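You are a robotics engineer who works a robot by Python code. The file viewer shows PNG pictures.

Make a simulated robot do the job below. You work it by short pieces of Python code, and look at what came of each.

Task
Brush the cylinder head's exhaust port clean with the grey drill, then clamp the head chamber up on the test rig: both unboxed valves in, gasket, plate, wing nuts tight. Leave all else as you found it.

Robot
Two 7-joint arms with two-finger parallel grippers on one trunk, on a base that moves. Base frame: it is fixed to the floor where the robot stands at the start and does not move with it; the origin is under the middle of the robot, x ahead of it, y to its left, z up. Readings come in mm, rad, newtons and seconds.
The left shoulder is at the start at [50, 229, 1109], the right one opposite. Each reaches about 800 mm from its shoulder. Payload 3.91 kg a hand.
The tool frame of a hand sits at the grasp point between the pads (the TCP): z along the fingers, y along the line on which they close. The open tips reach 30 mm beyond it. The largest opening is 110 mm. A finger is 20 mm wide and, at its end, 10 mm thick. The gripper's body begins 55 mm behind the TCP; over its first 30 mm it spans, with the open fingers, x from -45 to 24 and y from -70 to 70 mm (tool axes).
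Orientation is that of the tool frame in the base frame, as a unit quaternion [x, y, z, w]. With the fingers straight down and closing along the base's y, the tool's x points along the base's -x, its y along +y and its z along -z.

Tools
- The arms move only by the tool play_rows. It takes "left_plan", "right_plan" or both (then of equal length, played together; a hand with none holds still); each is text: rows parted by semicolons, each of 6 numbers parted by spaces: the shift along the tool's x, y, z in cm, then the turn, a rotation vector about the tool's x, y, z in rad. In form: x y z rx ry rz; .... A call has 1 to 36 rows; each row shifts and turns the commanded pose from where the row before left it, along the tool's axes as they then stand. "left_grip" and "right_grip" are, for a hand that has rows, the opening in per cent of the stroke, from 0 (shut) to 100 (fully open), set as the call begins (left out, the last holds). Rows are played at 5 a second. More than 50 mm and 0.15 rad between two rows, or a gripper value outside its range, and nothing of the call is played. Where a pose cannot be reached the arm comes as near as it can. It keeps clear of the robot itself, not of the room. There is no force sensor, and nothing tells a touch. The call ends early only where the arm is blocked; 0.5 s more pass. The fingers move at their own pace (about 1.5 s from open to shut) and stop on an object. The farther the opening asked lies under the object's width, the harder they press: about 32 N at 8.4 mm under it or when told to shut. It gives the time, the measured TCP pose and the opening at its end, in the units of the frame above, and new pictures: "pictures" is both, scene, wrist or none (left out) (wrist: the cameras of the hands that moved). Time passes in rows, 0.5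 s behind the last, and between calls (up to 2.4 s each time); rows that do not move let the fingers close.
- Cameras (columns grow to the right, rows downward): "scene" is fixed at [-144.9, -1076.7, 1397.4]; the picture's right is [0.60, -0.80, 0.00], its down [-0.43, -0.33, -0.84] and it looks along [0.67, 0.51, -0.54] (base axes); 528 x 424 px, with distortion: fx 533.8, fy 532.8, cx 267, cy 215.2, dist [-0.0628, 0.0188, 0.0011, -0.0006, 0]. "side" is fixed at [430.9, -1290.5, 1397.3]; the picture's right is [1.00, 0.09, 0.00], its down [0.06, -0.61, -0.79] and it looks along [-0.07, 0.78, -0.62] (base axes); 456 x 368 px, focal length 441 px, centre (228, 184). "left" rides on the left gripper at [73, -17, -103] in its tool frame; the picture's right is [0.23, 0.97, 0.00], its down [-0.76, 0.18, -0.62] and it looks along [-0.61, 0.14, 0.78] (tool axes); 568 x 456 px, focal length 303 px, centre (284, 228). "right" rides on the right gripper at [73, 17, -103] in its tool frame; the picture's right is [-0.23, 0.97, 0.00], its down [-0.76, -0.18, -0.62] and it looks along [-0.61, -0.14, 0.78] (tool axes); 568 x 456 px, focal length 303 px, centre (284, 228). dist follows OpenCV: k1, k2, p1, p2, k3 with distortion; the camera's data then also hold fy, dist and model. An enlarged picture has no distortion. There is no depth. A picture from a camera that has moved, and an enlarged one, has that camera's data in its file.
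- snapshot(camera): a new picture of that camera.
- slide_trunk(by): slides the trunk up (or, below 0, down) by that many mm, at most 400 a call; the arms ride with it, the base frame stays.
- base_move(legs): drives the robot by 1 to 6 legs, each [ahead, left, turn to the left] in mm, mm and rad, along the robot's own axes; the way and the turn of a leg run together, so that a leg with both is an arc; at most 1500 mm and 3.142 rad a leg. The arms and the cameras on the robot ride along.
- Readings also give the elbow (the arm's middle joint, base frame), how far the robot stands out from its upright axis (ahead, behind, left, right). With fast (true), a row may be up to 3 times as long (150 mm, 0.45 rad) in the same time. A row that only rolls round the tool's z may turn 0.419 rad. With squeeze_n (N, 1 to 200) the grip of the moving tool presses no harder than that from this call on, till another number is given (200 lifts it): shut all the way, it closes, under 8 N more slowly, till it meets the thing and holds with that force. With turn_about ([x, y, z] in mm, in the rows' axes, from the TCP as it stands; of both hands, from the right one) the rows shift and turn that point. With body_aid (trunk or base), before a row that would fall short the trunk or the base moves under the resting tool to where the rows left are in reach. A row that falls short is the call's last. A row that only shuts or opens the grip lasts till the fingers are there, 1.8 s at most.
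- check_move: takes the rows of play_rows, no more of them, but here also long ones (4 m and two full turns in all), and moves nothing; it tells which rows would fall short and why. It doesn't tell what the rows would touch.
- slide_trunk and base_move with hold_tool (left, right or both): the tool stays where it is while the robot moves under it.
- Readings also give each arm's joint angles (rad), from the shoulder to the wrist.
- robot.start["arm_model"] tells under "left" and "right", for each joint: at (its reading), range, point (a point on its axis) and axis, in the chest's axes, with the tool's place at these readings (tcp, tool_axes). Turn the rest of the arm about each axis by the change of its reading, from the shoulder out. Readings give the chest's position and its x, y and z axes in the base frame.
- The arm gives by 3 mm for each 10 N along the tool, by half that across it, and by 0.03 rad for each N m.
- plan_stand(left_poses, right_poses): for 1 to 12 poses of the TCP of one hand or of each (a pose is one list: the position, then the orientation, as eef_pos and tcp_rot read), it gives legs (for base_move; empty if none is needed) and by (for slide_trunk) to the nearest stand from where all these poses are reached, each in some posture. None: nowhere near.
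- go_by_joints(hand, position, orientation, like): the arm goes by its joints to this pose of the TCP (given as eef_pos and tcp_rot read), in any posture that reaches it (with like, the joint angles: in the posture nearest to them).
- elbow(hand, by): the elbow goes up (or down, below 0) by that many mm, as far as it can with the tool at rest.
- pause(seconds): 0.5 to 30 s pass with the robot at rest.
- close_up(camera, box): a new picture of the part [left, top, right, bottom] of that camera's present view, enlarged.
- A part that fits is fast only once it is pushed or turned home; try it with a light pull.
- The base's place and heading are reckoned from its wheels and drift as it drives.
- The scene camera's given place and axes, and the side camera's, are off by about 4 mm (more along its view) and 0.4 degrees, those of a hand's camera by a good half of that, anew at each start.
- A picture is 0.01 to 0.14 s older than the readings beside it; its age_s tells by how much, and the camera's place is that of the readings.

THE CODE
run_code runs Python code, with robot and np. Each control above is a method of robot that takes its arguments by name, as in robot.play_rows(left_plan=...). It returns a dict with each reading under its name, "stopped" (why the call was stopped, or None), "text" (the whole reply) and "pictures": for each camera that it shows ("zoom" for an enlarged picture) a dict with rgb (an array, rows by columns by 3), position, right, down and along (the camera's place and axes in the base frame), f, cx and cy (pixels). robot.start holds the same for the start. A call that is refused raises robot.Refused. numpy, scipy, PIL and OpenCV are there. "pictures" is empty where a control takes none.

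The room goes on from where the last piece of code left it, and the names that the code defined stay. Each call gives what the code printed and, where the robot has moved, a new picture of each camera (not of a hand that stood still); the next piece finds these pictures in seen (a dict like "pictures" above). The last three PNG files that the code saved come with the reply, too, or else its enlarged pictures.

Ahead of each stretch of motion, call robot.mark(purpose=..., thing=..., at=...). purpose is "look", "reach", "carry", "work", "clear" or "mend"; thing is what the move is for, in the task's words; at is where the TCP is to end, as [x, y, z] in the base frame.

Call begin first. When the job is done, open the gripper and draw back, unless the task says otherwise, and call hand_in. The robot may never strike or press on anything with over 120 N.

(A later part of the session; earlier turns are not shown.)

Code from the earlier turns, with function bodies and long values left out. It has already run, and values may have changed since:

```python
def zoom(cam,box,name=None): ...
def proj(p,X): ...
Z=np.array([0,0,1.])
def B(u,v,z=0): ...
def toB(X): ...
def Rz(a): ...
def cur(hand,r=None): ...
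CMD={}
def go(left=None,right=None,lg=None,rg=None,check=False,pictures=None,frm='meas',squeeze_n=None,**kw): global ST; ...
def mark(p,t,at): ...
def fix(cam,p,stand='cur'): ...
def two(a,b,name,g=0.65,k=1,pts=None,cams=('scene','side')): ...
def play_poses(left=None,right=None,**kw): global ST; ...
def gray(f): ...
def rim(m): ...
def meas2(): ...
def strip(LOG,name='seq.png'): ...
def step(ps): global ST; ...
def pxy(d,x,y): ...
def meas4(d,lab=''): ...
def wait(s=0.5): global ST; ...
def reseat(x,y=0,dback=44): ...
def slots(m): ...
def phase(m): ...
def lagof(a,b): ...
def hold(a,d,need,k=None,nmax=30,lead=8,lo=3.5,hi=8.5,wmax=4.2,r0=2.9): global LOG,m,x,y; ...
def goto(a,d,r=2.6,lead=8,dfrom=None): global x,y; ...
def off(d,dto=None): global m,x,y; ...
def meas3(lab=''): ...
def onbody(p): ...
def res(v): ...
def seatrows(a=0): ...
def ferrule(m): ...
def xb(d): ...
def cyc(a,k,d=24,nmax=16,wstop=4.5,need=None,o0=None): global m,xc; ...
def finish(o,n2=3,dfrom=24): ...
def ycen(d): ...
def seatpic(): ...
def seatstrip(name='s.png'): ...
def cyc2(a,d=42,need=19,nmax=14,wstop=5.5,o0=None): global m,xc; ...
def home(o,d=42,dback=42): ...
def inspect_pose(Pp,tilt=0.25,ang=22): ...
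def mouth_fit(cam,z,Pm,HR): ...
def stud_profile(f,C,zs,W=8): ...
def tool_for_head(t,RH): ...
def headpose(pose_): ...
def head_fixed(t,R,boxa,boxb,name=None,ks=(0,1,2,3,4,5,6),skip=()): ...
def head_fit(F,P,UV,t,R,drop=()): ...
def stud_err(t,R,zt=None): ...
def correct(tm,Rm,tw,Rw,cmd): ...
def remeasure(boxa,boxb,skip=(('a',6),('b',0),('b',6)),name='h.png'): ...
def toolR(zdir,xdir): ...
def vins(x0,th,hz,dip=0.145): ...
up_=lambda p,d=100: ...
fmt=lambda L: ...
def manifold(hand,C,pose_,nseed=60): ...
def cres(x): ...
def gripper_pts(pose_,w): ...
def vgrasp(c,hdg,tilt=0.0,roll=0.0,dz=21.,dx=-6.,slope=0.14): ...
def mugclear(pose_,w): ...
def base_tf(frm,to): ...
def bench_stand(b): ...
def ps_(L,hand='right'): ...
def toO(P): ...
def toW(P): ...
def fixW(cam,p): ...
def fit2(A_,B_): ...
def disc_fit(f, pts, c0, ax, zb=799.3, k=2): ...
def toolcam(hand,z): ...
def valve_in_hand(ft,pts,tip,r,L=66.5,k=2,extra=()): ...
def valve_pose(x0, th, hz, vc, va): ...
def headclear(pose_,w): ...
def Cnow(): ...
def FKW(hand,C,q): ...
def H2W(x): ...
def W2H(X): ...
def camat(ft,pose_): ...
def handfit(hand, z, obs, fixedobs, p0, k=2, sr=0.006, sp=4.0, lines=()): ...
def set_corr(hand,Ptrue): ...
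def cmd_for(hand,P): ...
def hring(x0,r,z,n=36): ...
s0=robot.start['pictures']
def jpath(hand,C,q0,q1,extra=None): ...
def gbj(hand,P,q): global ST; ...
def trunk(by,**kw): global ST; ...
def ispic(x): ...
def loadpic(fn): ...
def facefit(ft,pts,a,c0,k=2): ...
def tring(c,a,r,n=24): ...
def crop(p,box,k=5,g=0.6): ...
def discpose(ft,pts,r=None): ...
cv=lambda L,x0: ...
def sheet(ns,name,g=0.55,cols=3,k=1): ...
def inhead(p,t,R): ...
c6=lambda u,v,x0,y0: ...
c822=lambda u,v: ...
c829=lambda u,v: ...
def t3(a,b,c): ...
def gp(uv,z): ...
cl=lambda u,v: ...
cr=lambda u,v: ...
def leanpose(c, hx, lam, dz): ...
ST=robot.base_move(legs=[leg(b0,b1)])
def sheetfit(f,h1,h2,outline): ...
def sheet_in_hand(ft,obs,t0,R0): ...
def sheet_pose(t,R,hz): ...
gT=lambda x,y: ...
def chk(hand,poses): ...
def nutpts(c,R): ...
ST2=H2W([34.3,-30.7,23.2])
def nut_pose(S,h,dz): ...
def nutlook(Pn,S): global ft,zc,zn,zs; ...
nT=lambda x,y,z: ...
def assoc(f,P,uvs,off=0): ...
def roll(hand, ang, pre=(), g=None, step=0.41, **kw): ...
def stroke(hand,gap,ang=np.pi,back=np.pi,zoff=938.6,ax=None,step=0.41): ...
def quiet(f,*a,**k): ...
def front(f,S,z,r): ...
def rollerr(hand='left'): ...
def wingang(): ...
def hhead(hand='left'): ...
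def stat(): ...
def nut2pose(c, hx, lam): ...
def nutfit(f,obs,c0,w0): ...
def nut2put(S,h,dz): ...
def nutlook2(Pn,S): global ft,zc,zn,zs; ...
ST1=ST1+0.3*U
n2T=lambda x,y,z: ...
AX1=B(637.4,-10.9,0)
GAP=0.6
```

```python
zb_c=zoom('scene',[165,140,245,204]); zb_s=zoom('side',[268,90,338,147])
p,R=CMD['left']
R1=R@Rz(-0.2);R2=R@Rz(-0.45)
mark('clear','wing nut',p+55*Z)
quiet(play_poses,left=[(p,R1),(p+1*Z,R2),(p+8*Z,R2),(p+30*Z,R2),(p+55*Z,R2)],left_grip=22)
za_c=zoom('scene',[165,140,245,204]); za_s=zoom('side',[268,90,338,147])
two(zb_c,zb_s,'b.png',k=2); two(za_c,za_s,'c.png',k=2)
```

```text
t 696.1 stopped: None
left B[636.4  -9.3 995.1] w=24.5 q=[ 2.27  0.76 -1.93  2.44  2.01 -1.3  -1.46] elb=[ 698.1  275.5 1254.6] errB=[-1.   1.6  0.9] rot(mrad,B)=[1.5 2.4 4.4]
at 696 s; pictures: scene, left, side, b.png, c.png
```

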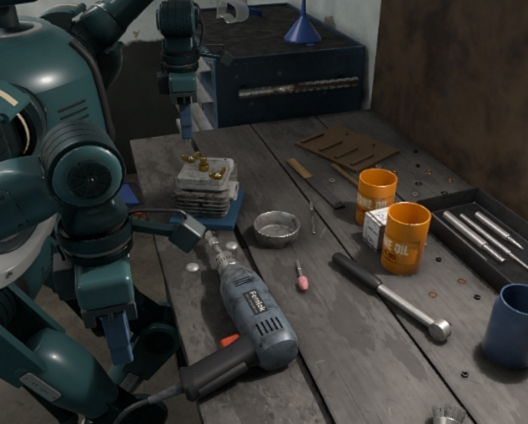

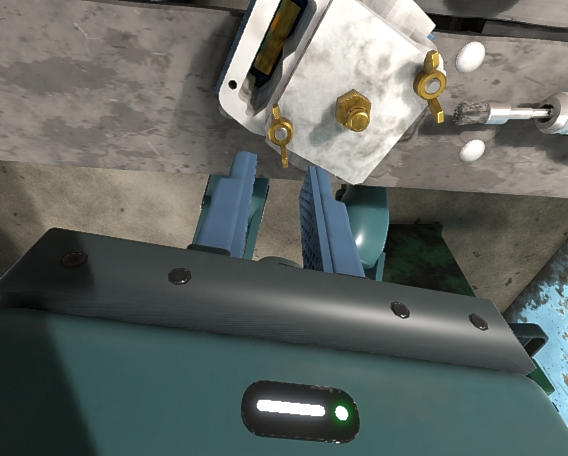

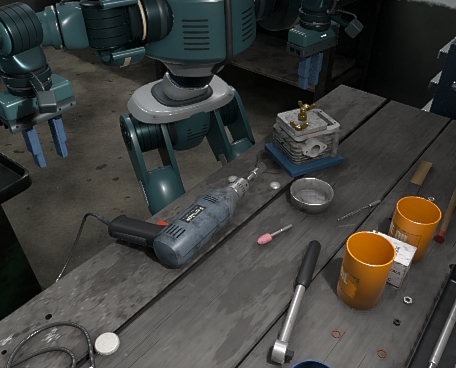

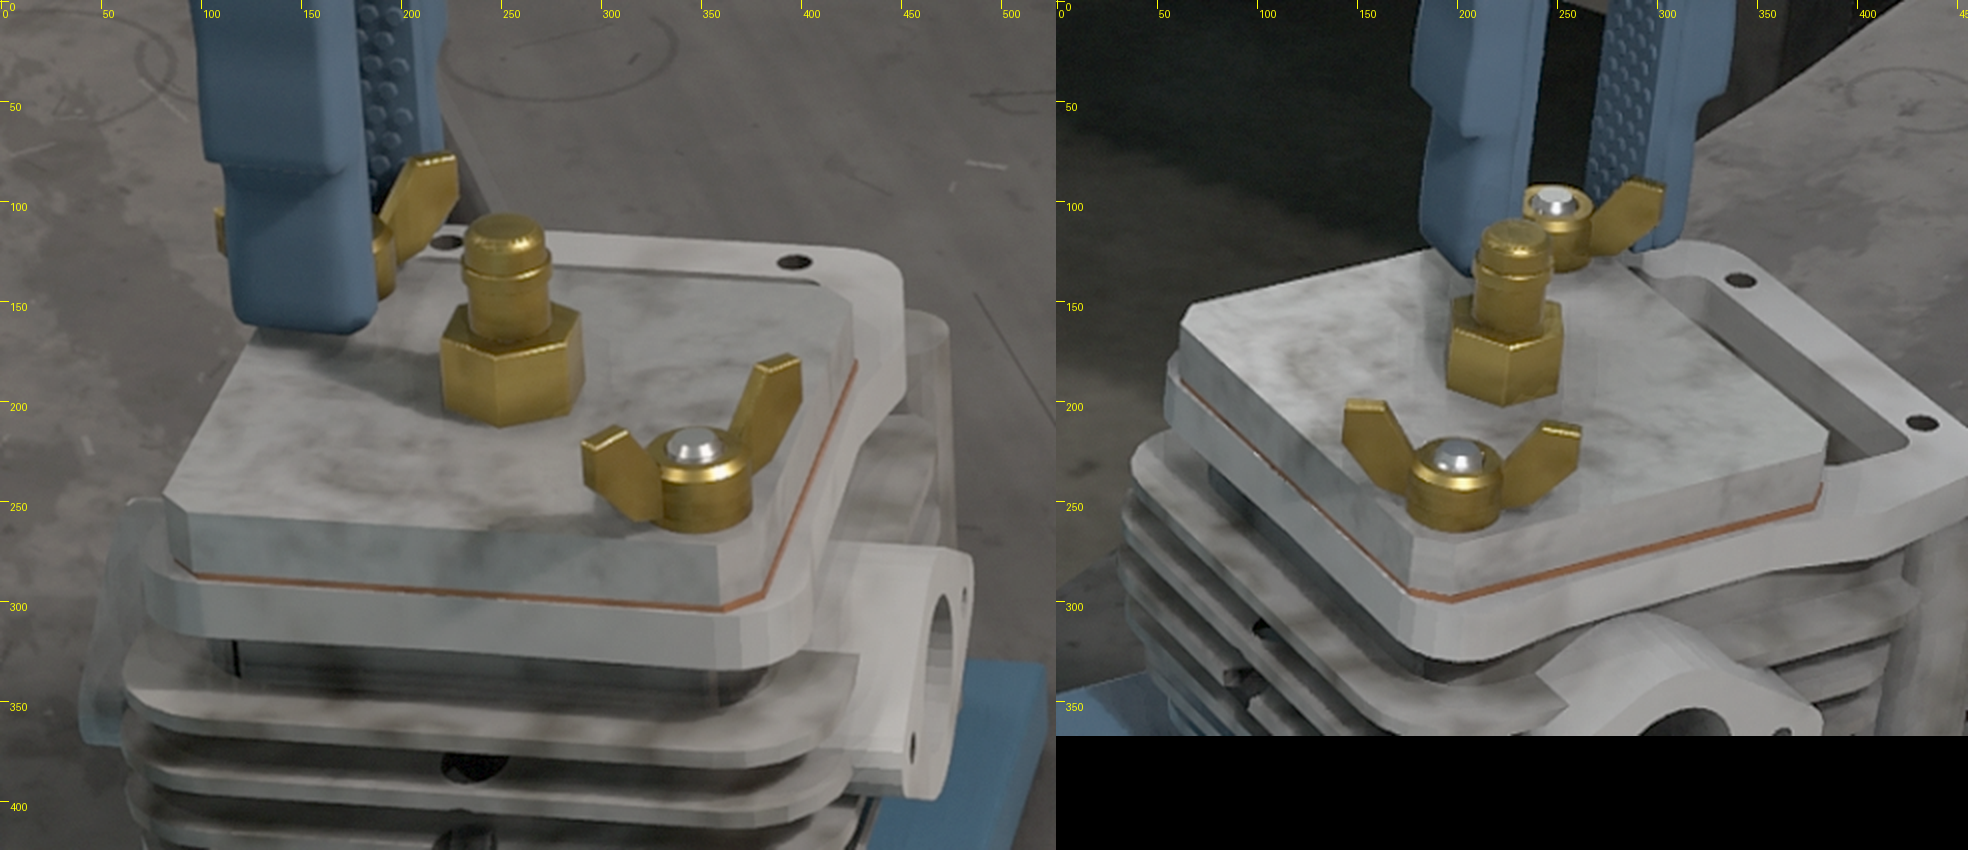

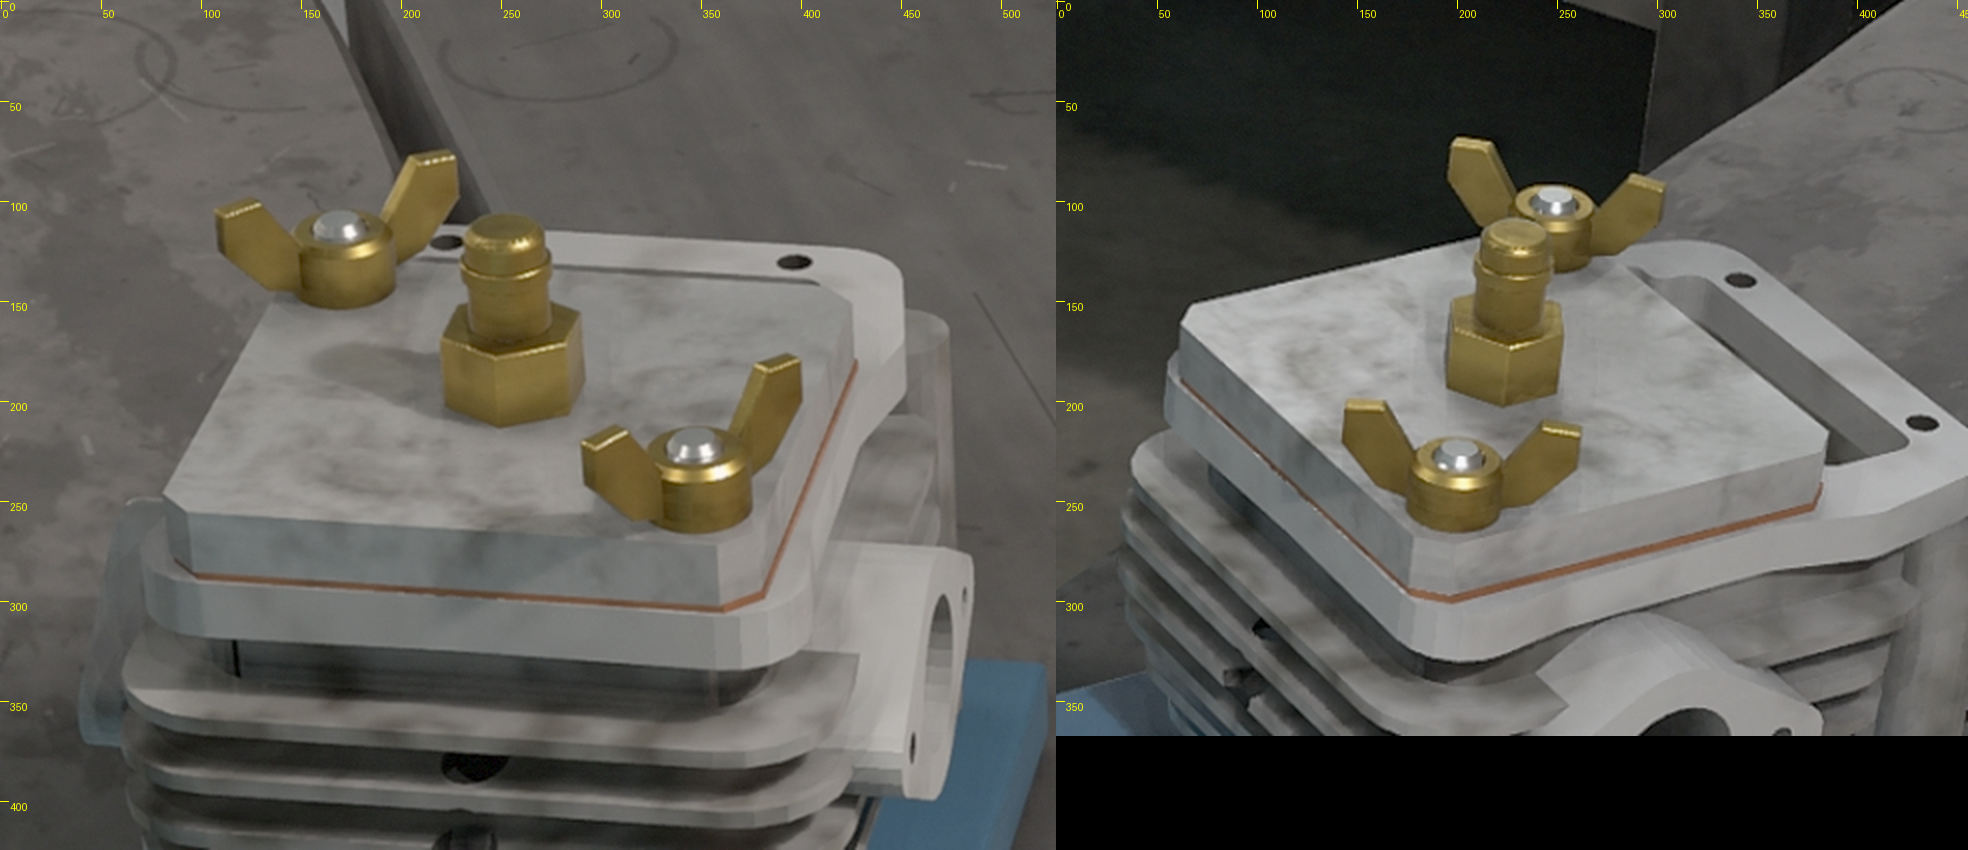

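```python
from PIL import Image
sc=robot.snapshot(camera='scene')['pictures']['scene']; sd=robot.snapshot(camera='side')['pictures']['side']
def pair(a,b,box,k):
    l,t,r,bt=box
    A=Image.fromarray(a['rgb'][t:bt,l:r]).resize(((r-l)*k,(bt-t)*k),Image.BICUBIC)
    Bm=Image.fromarray(b['rgb'][t:bt,l:r]).resize(((r-l)*k,(bt-t)*k),Image.BICUBIC)
    o=Image.new('RGB',(A.width*2,A.height));o.paste(A,(0,0));o.paste(Bm,(A.width,0));return o
pair(s0['scene'],sc,(0,0,528,424),2).save('a.png')
pair(s0['side'],sd,(0,0,456,368),2).save('b.png')
o1=pair(s0['scene'],sc,(150,140,270,250),8);o2=pair(s0['side'],sd,(245,90,365,190),8)
o=Image.new('RGB',(o1.width,o1.height+o2.height));o.paste(o1,(0,0));o.paste(o2,(0,o1.height));o.save('c.png')
```

```text
at 696 s; pictures: b.png, c.png
```

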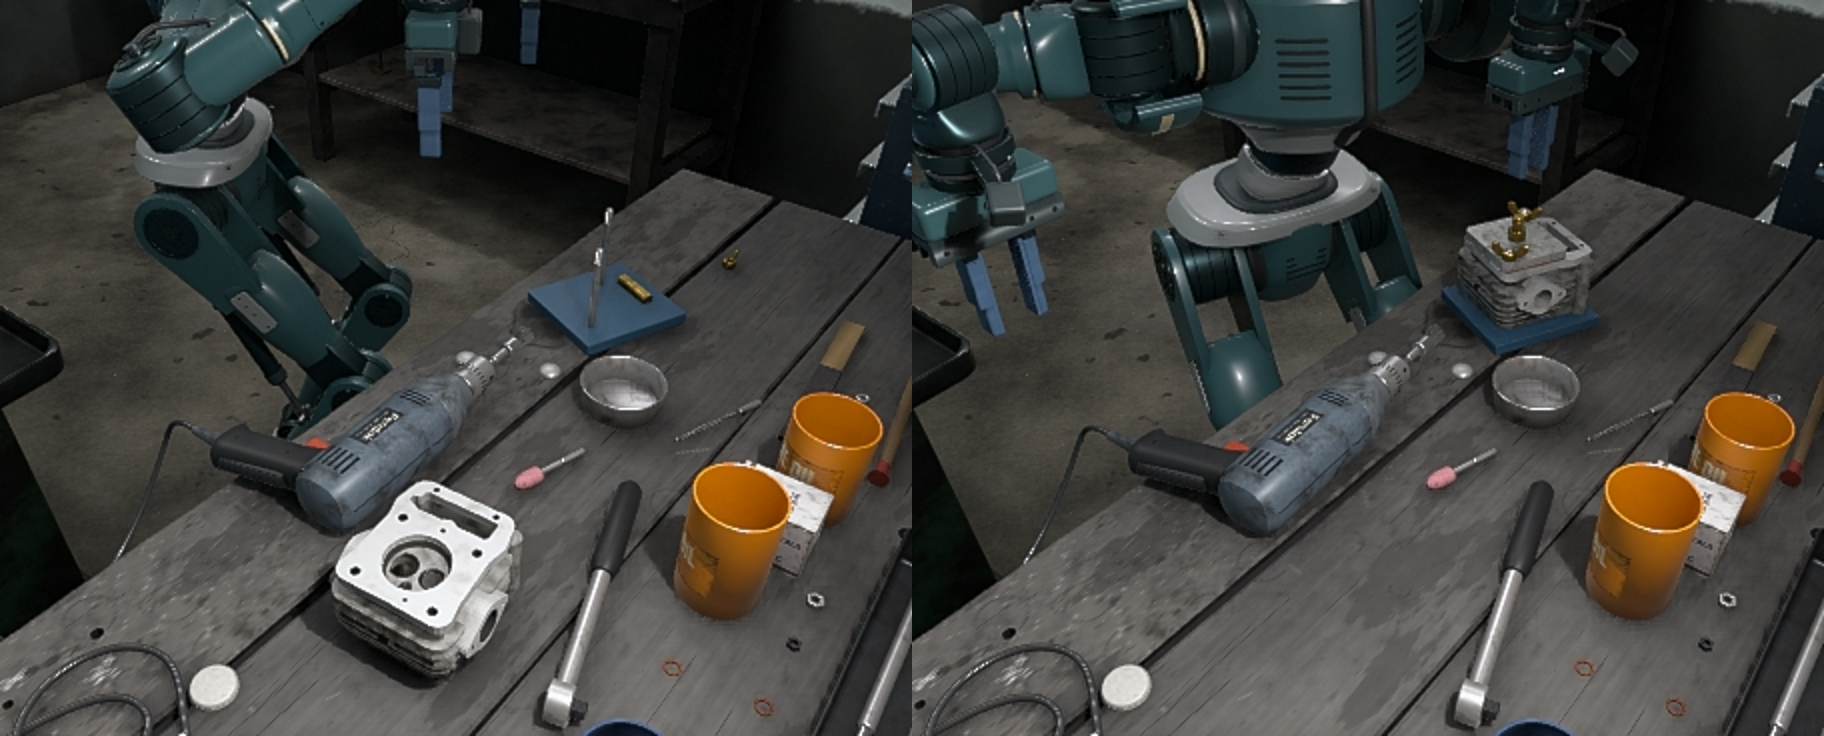

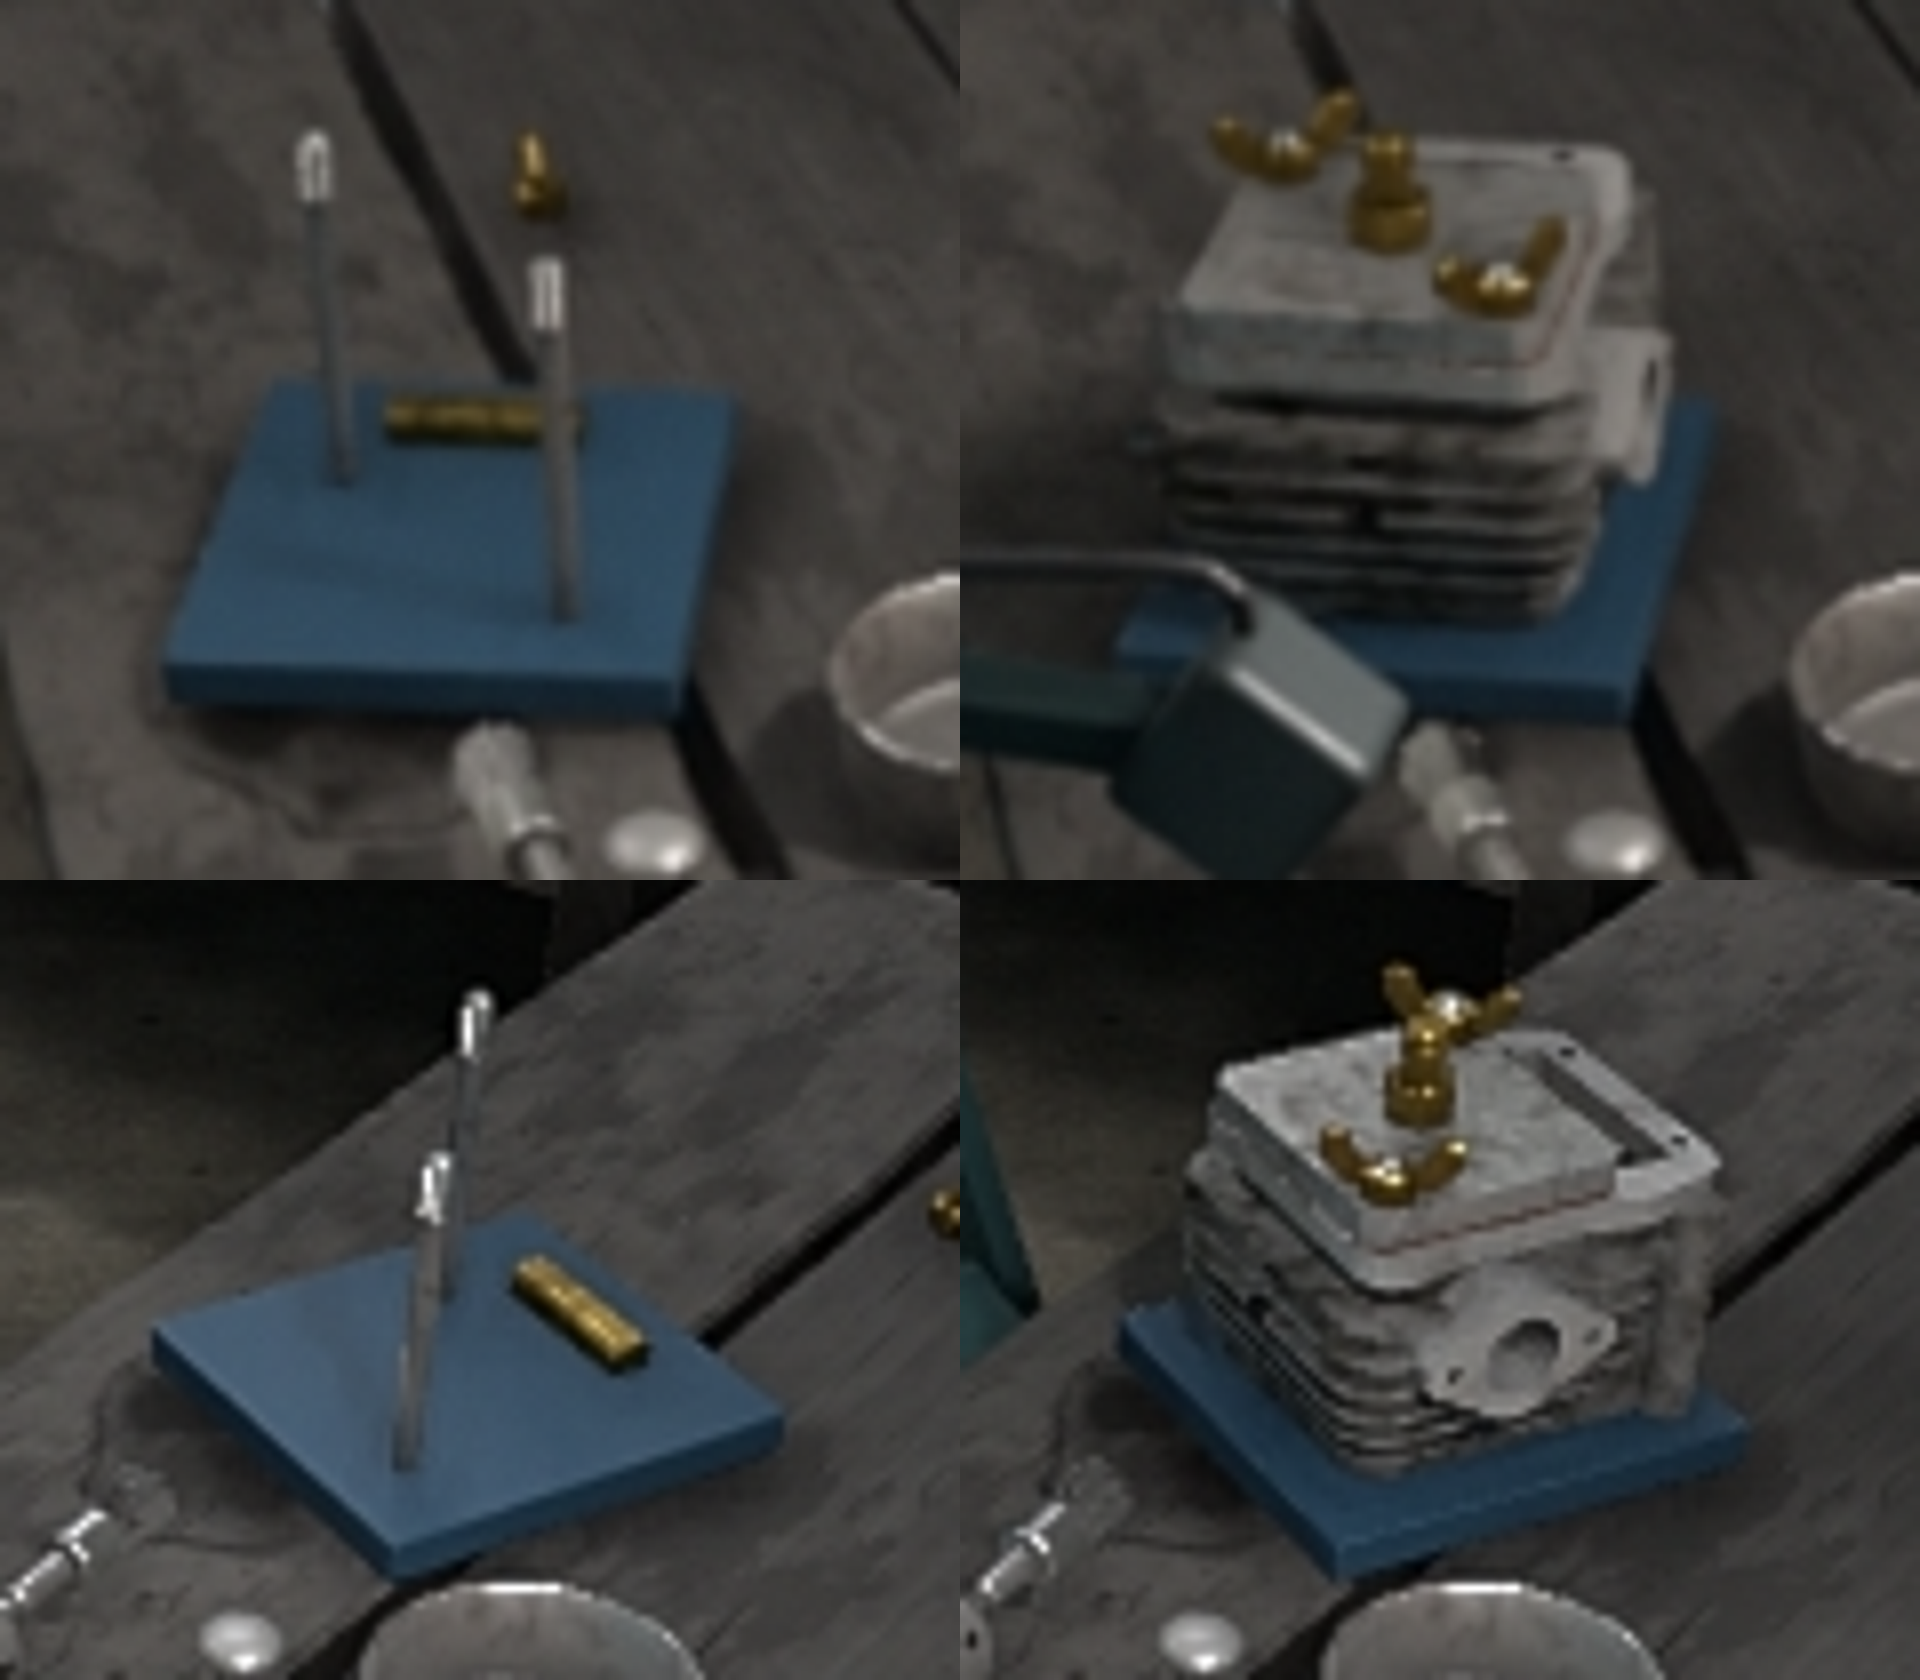

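```python
out=[]
for cam,w,h in (('scene',14,11.24),('side',12,9.68)):
    row=[]
    for S in (ST1+np.array([2.,-1.5,0]),ST2):
        u,v=proj(fix(cam,s0[cam]),S-2*Z);z=zoom(cam,[int(round(u-w)),int(round(v-h)),int(round(u+w)),int(round(v+h))]);row.append(z)
    out.append(row)
o=Image.new('RGB',(528*4,424*2+368*2))
y=0
for row in out:
    x=0
    for z in row:
        im=Image.fromarray((255*(z['rgb']/255.)**0.75).astype(np.uint8));im=im.resize((im.width*2,im.height*2),Image.BICUBIC);o.paste(im,(x,y));x+=1056
    y+=im.height
o.save('a.png')
zl=zoom('left',[240,10,480,203]);Image.fromarray(zl['rgb']).resize((1136,912),Image.BICUBIC).save('b.png')
```

```text
at 696 s; pictures: b.png
```

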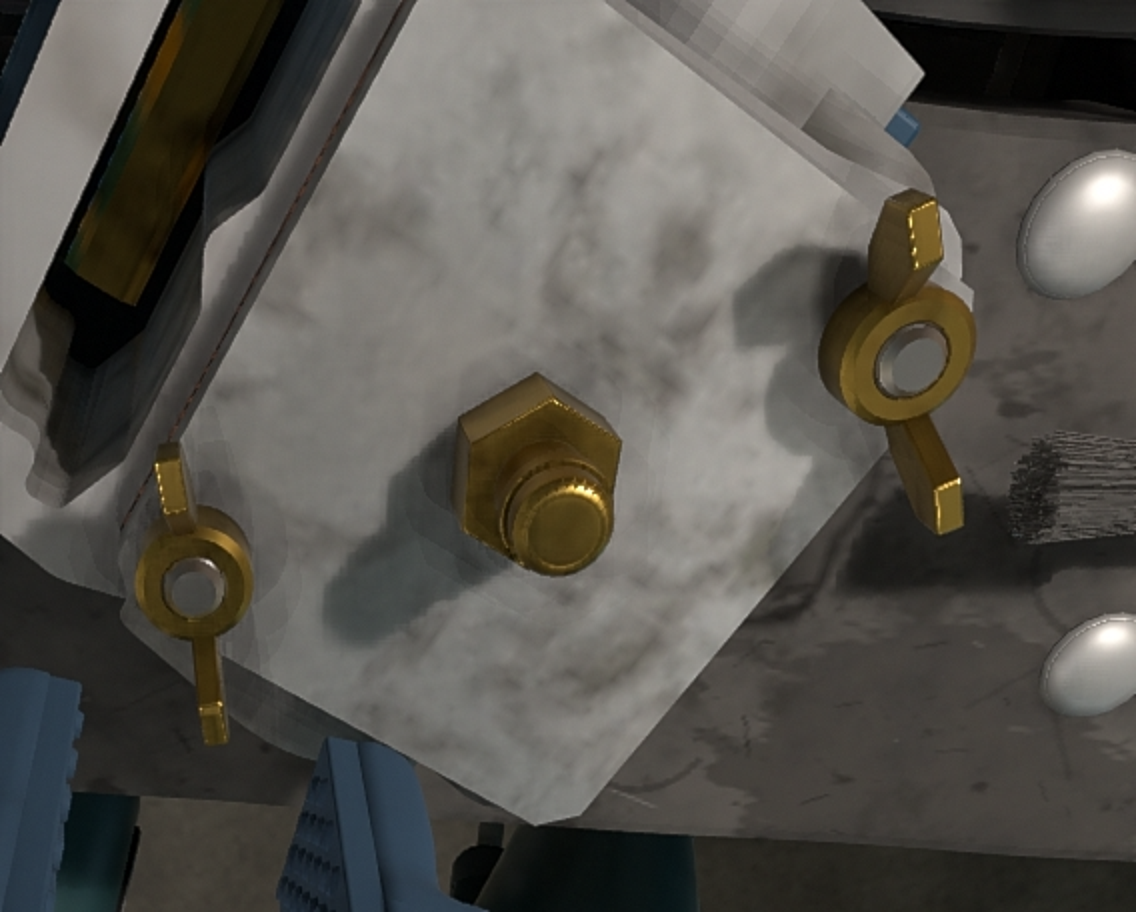

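View a.png

```text
The path a.png is not an absolute path, it should start with `/`. Maybe you meant /a.png?
```

```python
o.resize((o.width*3//4,o.height*3//4),Image.LANCZOS).save('d.png')
import os;print(os.getcwd())
```

```text
/workdir/runs/start0
at 696 s; pictures: d.png
```

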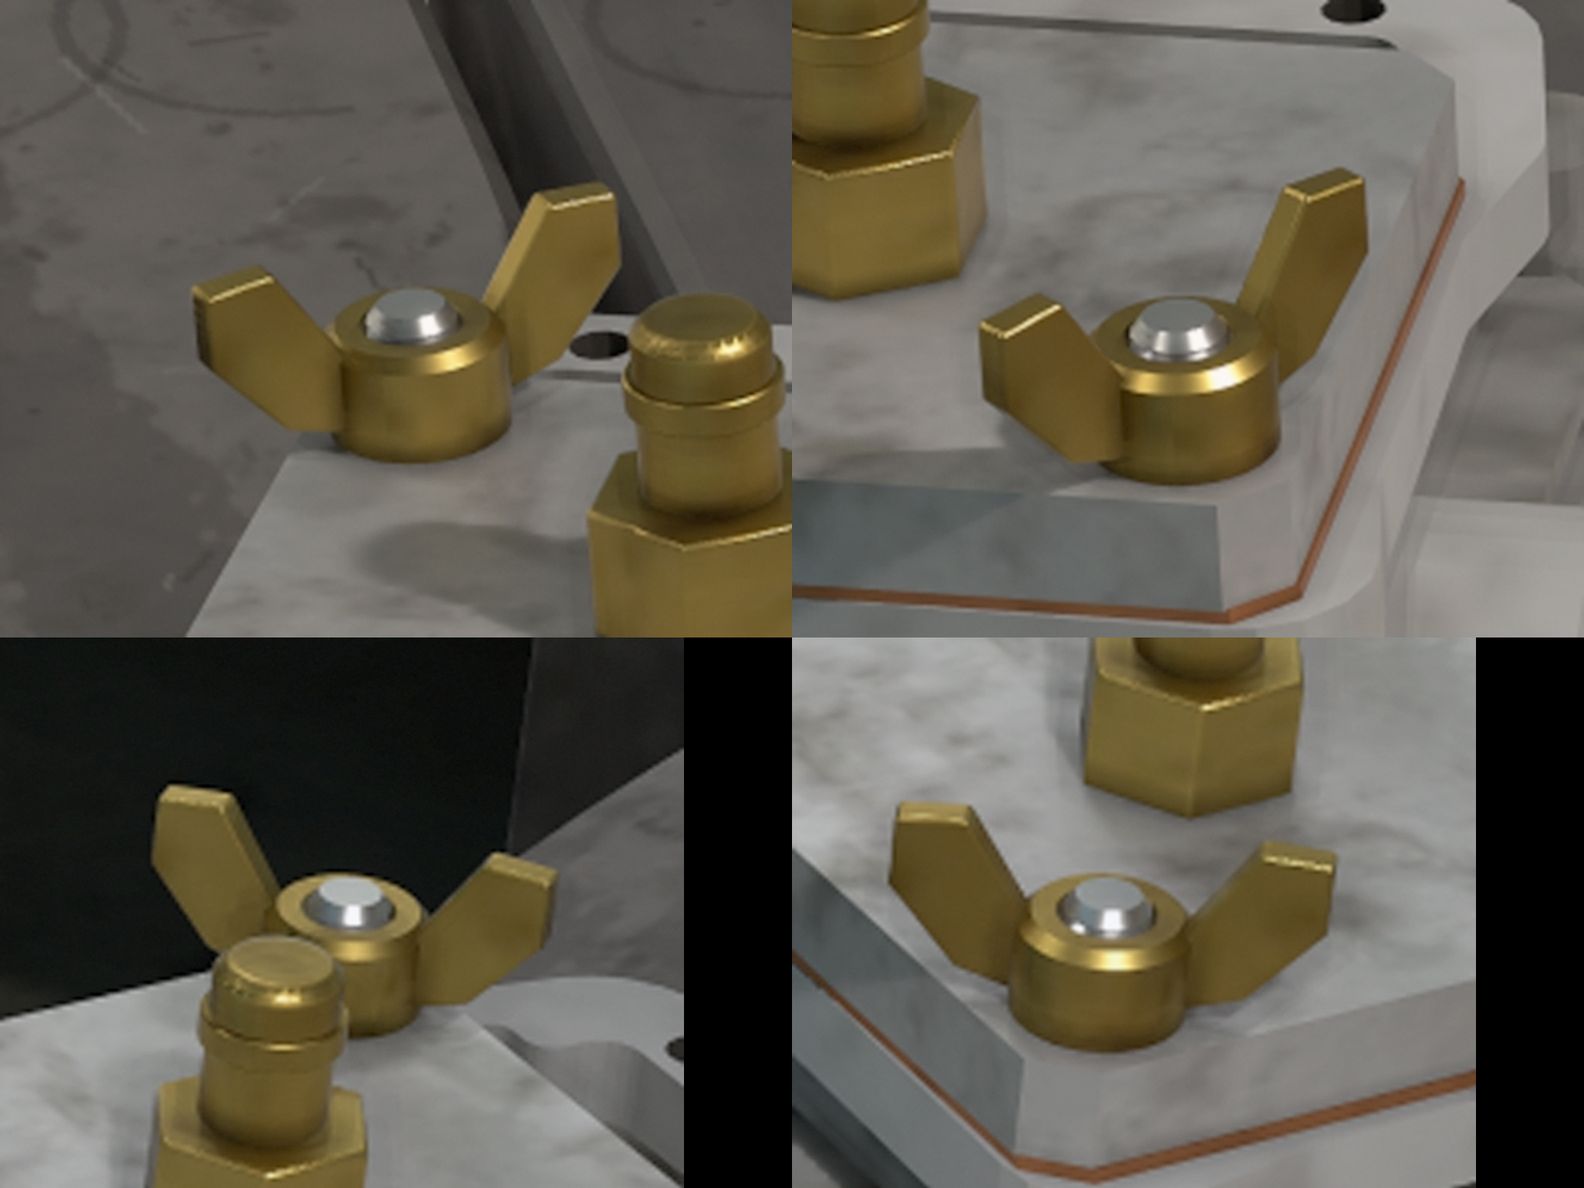

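```python
p,R=CMD['left']
for q in [B(600,60,1060),B(620,90,1060),B(637,60,1070),B(580,120,1050)]:
    print(toB(q));go(left=[(q,R)],frm='cmd',check=True)
print(ST['right_gripper_width'])
```

```text
[ 600.   60. 1060.]
4 rows: left hand would fall short: row 3, 4 (row 3: joint 4 at its end (1 is at the shoulder); short by 30.0 mm and 0.0 rad; the last pose is in reach with the trunk moved by -50.0 mm; with body_aid the robot looks for a place from which the rows are in reach)
[ 620.   90. 1060.]
5 rows: left hand would fall short: row 4 (row 4: joint 4 at its end (1 is at the shoulder); short by 26.0 mm and 0.0 rad; the last pose is in reach with the trunk moved by -50.0 mm; with body_aid the robot looks for a place from which the rows are in reach)
[ 637.   60. 1070.]
4 rows: every row is in reach
[ 580.  120. 1050.]
6 rows: left hand would fall short: row 2, 3, 4, 5, 6 (row 2: joint 4 at its end (1 is at the shoulder); short by 16.0 mm and 0.0 rad; the last pose is in reach with the trunk moved by -100.0 mm; with body_aid the robot looks for a place from which the rows are in reach)
30.0
at 696 s; pictures: scene, side
```

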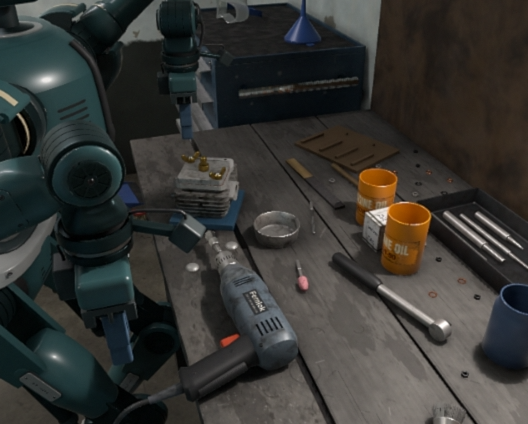

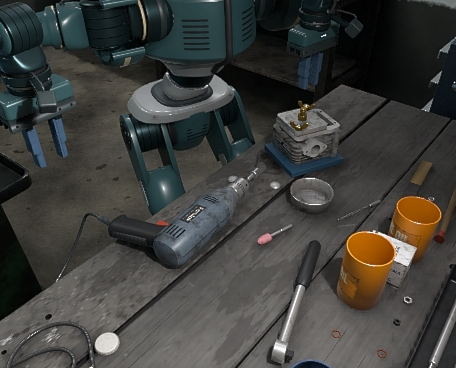

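```python
q=B(637,60,1070)
mark('clear','wing nut',q)
quiet(go,left=[(q,R)],frm='cmd',lg=60)
sc=robot.snapshot(camera='scene')['pictures']['scene']; sd=robot.snapshot(camera='side')['pictures']['side']
pair(s0['scene'],sc,(0,0,528,424),2).resize((1900,763),Image.LANCZOS).save('e.png')
two(zoom('scene',[160,140,260,220]),zoom('side',[255,88,360,173]),'f.png',k=2)
```

```text
rows 4 t 697.4 stopped: None chest z 1108.3
left B[ 638.1   61.2 1071.3] w=65.7 q=[ 2.47  1.07 -1.83  2.43  2.25 -1.61 -1.67] elb=[ 638.1  359.5 1236.1] errB=[1.1 1.2 1.3] rot(mrad,B)=[1.5 2.4 2.6]
at 697 s; pictures: scene, left, side, e.png, f.png
```

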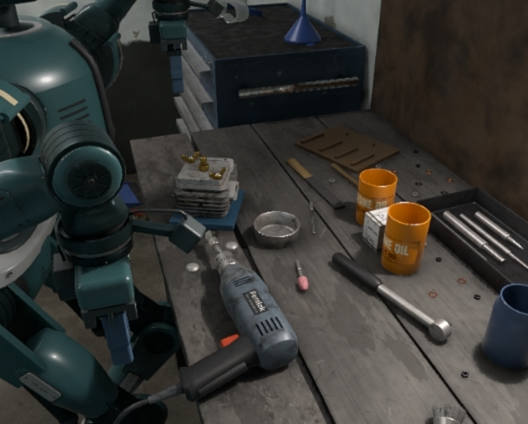

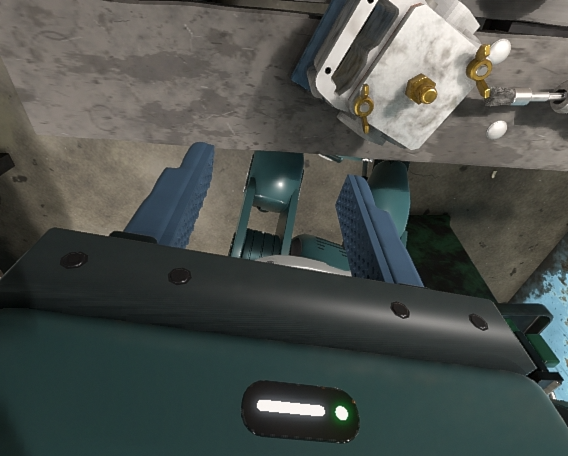

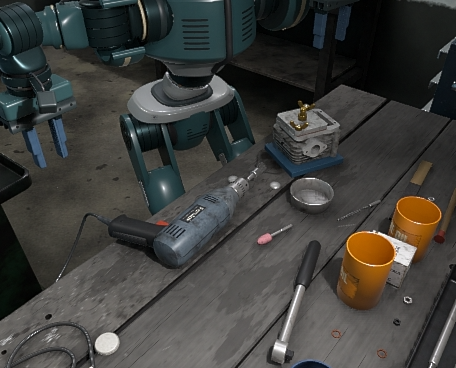

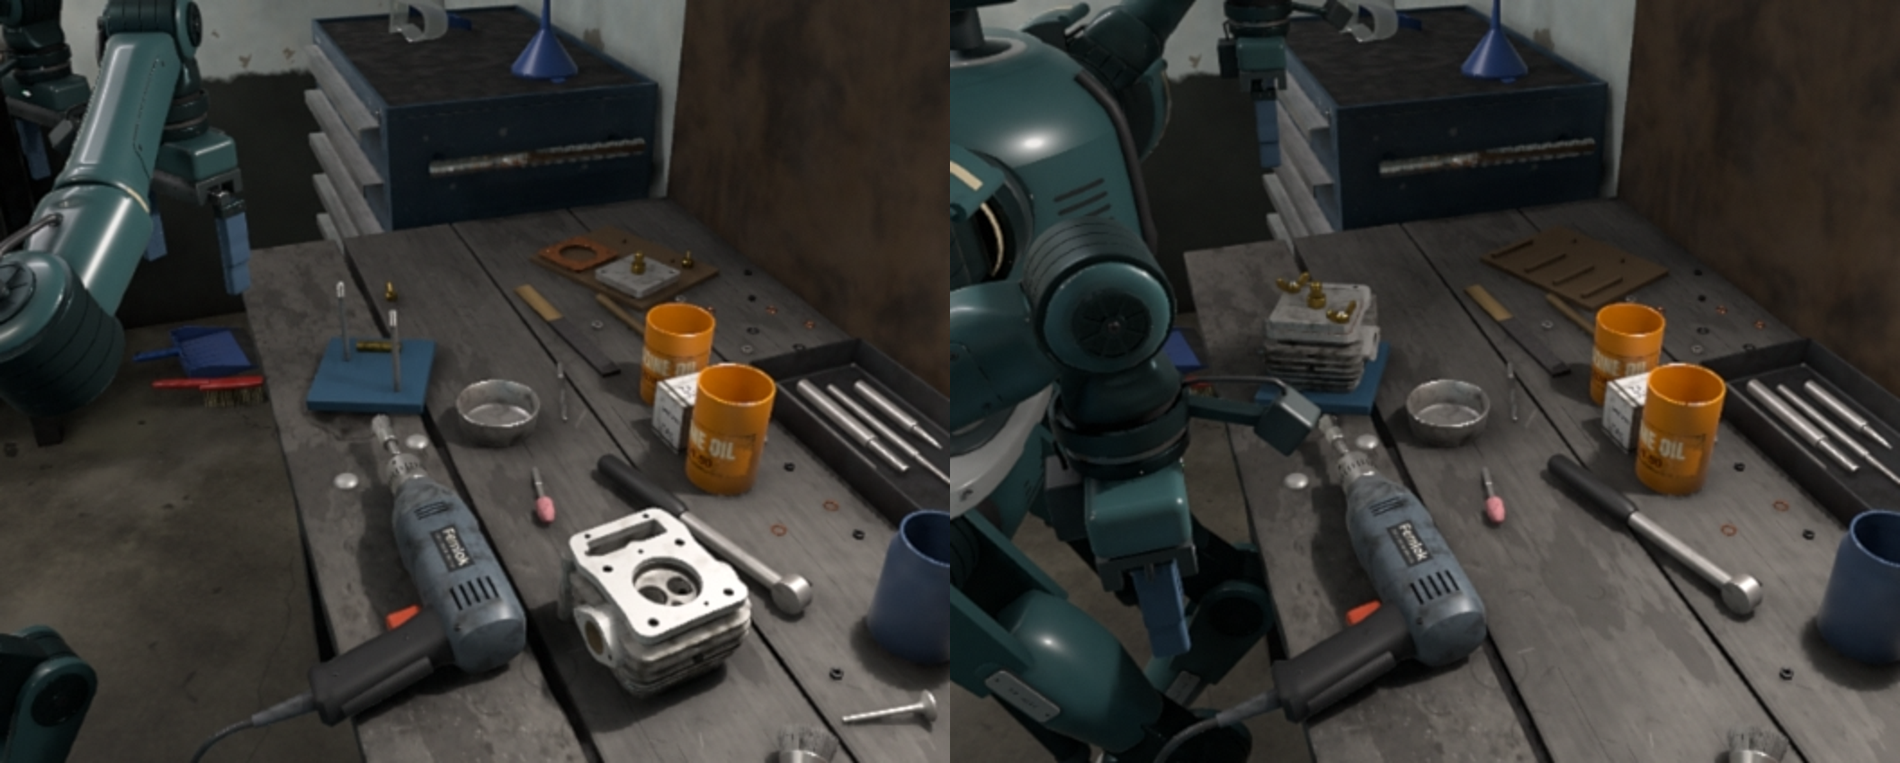

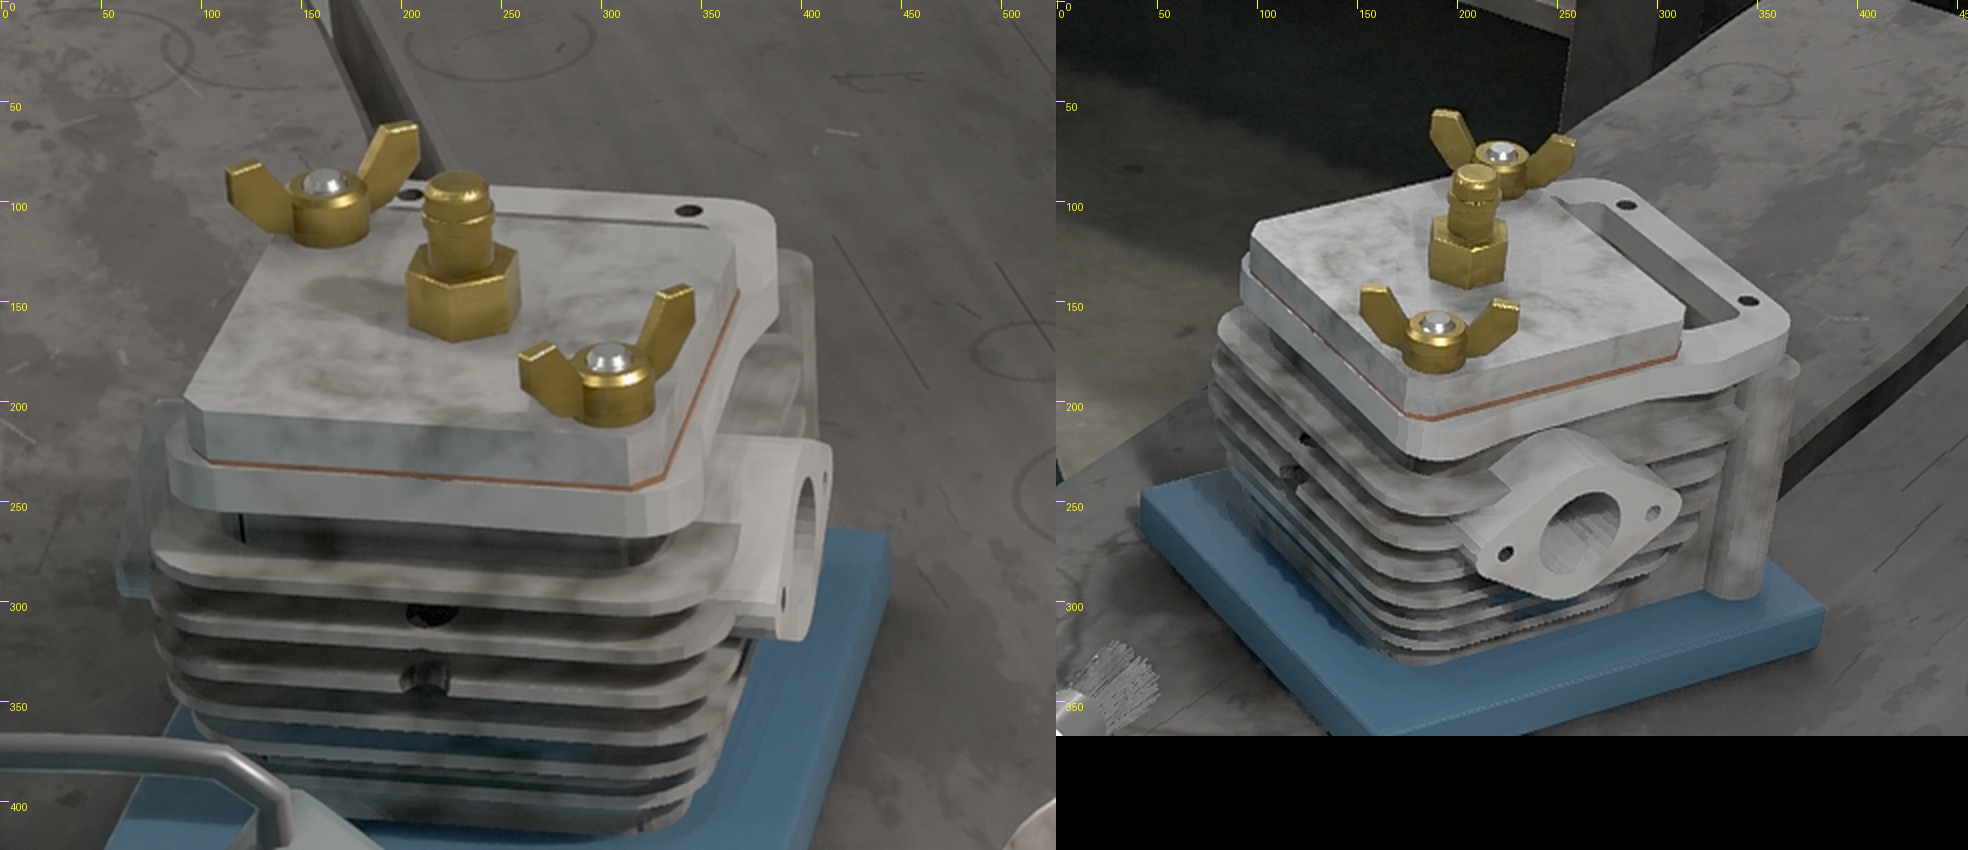

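```python
import os,glob
fs=sorted(glob.glob('*'),key=os.path.getmtime)
print(len(fs));print(fs[-40:])
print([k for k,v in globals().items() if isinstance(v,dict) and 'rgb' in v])
```

```text
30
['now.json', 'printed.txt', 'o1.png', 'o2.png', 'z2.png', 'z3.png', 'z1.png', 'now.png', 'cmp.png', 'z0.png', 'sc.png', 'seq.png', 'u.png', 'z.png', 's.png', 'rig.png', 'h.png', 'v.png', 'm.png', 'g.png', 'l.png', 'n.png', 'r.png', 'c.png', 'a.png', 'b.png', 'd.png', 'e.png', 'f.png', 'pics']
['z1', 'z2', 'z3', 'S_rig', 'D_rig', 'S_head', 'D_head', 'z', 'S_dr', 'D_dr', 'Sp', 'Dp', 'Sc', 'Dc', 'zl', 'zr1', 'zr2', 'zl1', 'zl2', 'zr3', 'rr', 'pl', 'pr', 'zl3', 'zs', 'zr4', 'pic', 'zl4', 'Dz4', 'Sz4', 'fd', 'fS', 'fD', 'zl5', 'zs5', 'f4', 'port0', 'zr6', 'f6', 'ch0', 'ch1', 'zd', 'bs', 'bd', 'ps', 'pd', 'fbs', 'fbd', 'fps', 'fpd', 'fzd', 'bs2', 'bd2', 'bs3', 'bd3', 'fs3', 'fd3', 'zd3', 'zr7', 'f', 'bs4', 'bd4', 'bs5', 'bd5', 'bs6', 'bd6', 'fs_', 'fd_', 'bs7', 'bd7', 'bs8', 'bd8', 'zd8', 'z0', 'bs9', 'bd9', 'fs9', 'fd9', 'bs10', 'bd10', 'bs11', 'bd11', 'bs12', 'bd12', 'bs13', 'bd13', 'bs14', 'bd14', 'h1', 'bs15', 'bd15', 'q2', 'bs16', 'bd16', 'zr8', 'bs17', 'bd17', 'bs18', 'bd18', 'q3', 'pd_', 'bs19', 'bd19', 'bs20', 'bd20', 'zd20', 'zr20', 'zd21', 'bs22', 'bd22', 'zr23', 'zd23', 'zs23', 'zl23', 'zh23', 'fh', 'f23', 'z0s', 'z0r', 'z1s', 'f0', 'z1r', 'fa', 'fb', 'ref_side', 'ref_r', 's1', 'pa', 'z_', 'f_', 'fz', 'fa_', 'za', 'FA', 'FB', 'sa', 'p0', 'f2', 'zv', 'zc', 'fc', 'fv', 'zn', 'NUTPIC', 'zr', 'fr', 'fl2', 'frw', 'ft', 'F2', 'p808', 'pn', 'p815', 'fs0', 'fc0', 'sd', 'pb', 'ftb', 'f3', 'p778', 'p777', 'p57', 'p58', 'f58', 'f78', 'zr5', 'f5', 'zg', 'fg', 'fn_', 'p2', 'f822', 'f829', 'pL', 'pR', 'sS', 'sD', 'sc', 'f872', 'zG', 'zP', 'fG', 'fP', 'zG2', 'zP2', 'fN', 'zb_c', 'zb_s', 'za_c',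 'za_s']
at 697 s; pictures: none, as the robot has not moved
```

```python
names=['port0','z0','h1','q2','q3','zr8','zr20','zr23','zl23','zh23','z0r','z1r']
from PIL import ImageDraw
o=Image.new('RGB',(4*480,3*385))
for i,n in enumerate(names):
    im=Image.fromarray(np.asarray(globals()[n]['rgb']).astype(np.uint8)).resize((480,385),Image.LANCZOS);ImageDraw.Draw(im).text((5,5),n,fill=(255,255,0));o.paste(im,((i%4)*480,(i//4)*385))
o.save('g2.png')
ps_=sorted(glob.glob('pics/*'),key=os.path.getmtime);print(len(ps_),ps_[-12:])
```

```text
2394 ['pics/149_zoom.png', 'pics/131_zoom.json', 'pics/069_right.png', 'pics/1074_scene.json', 'pics/911_side.png', 'pics/640_zoom.png', 'pics/031_zoom.png', 'pics/542_zoom.png', 'pics/840_scene.png', 'pics/961_scene.json', 'pics/564_zoom.json', 'pics/123_zoom.png']
at 697 s; pictures: g2.png
```

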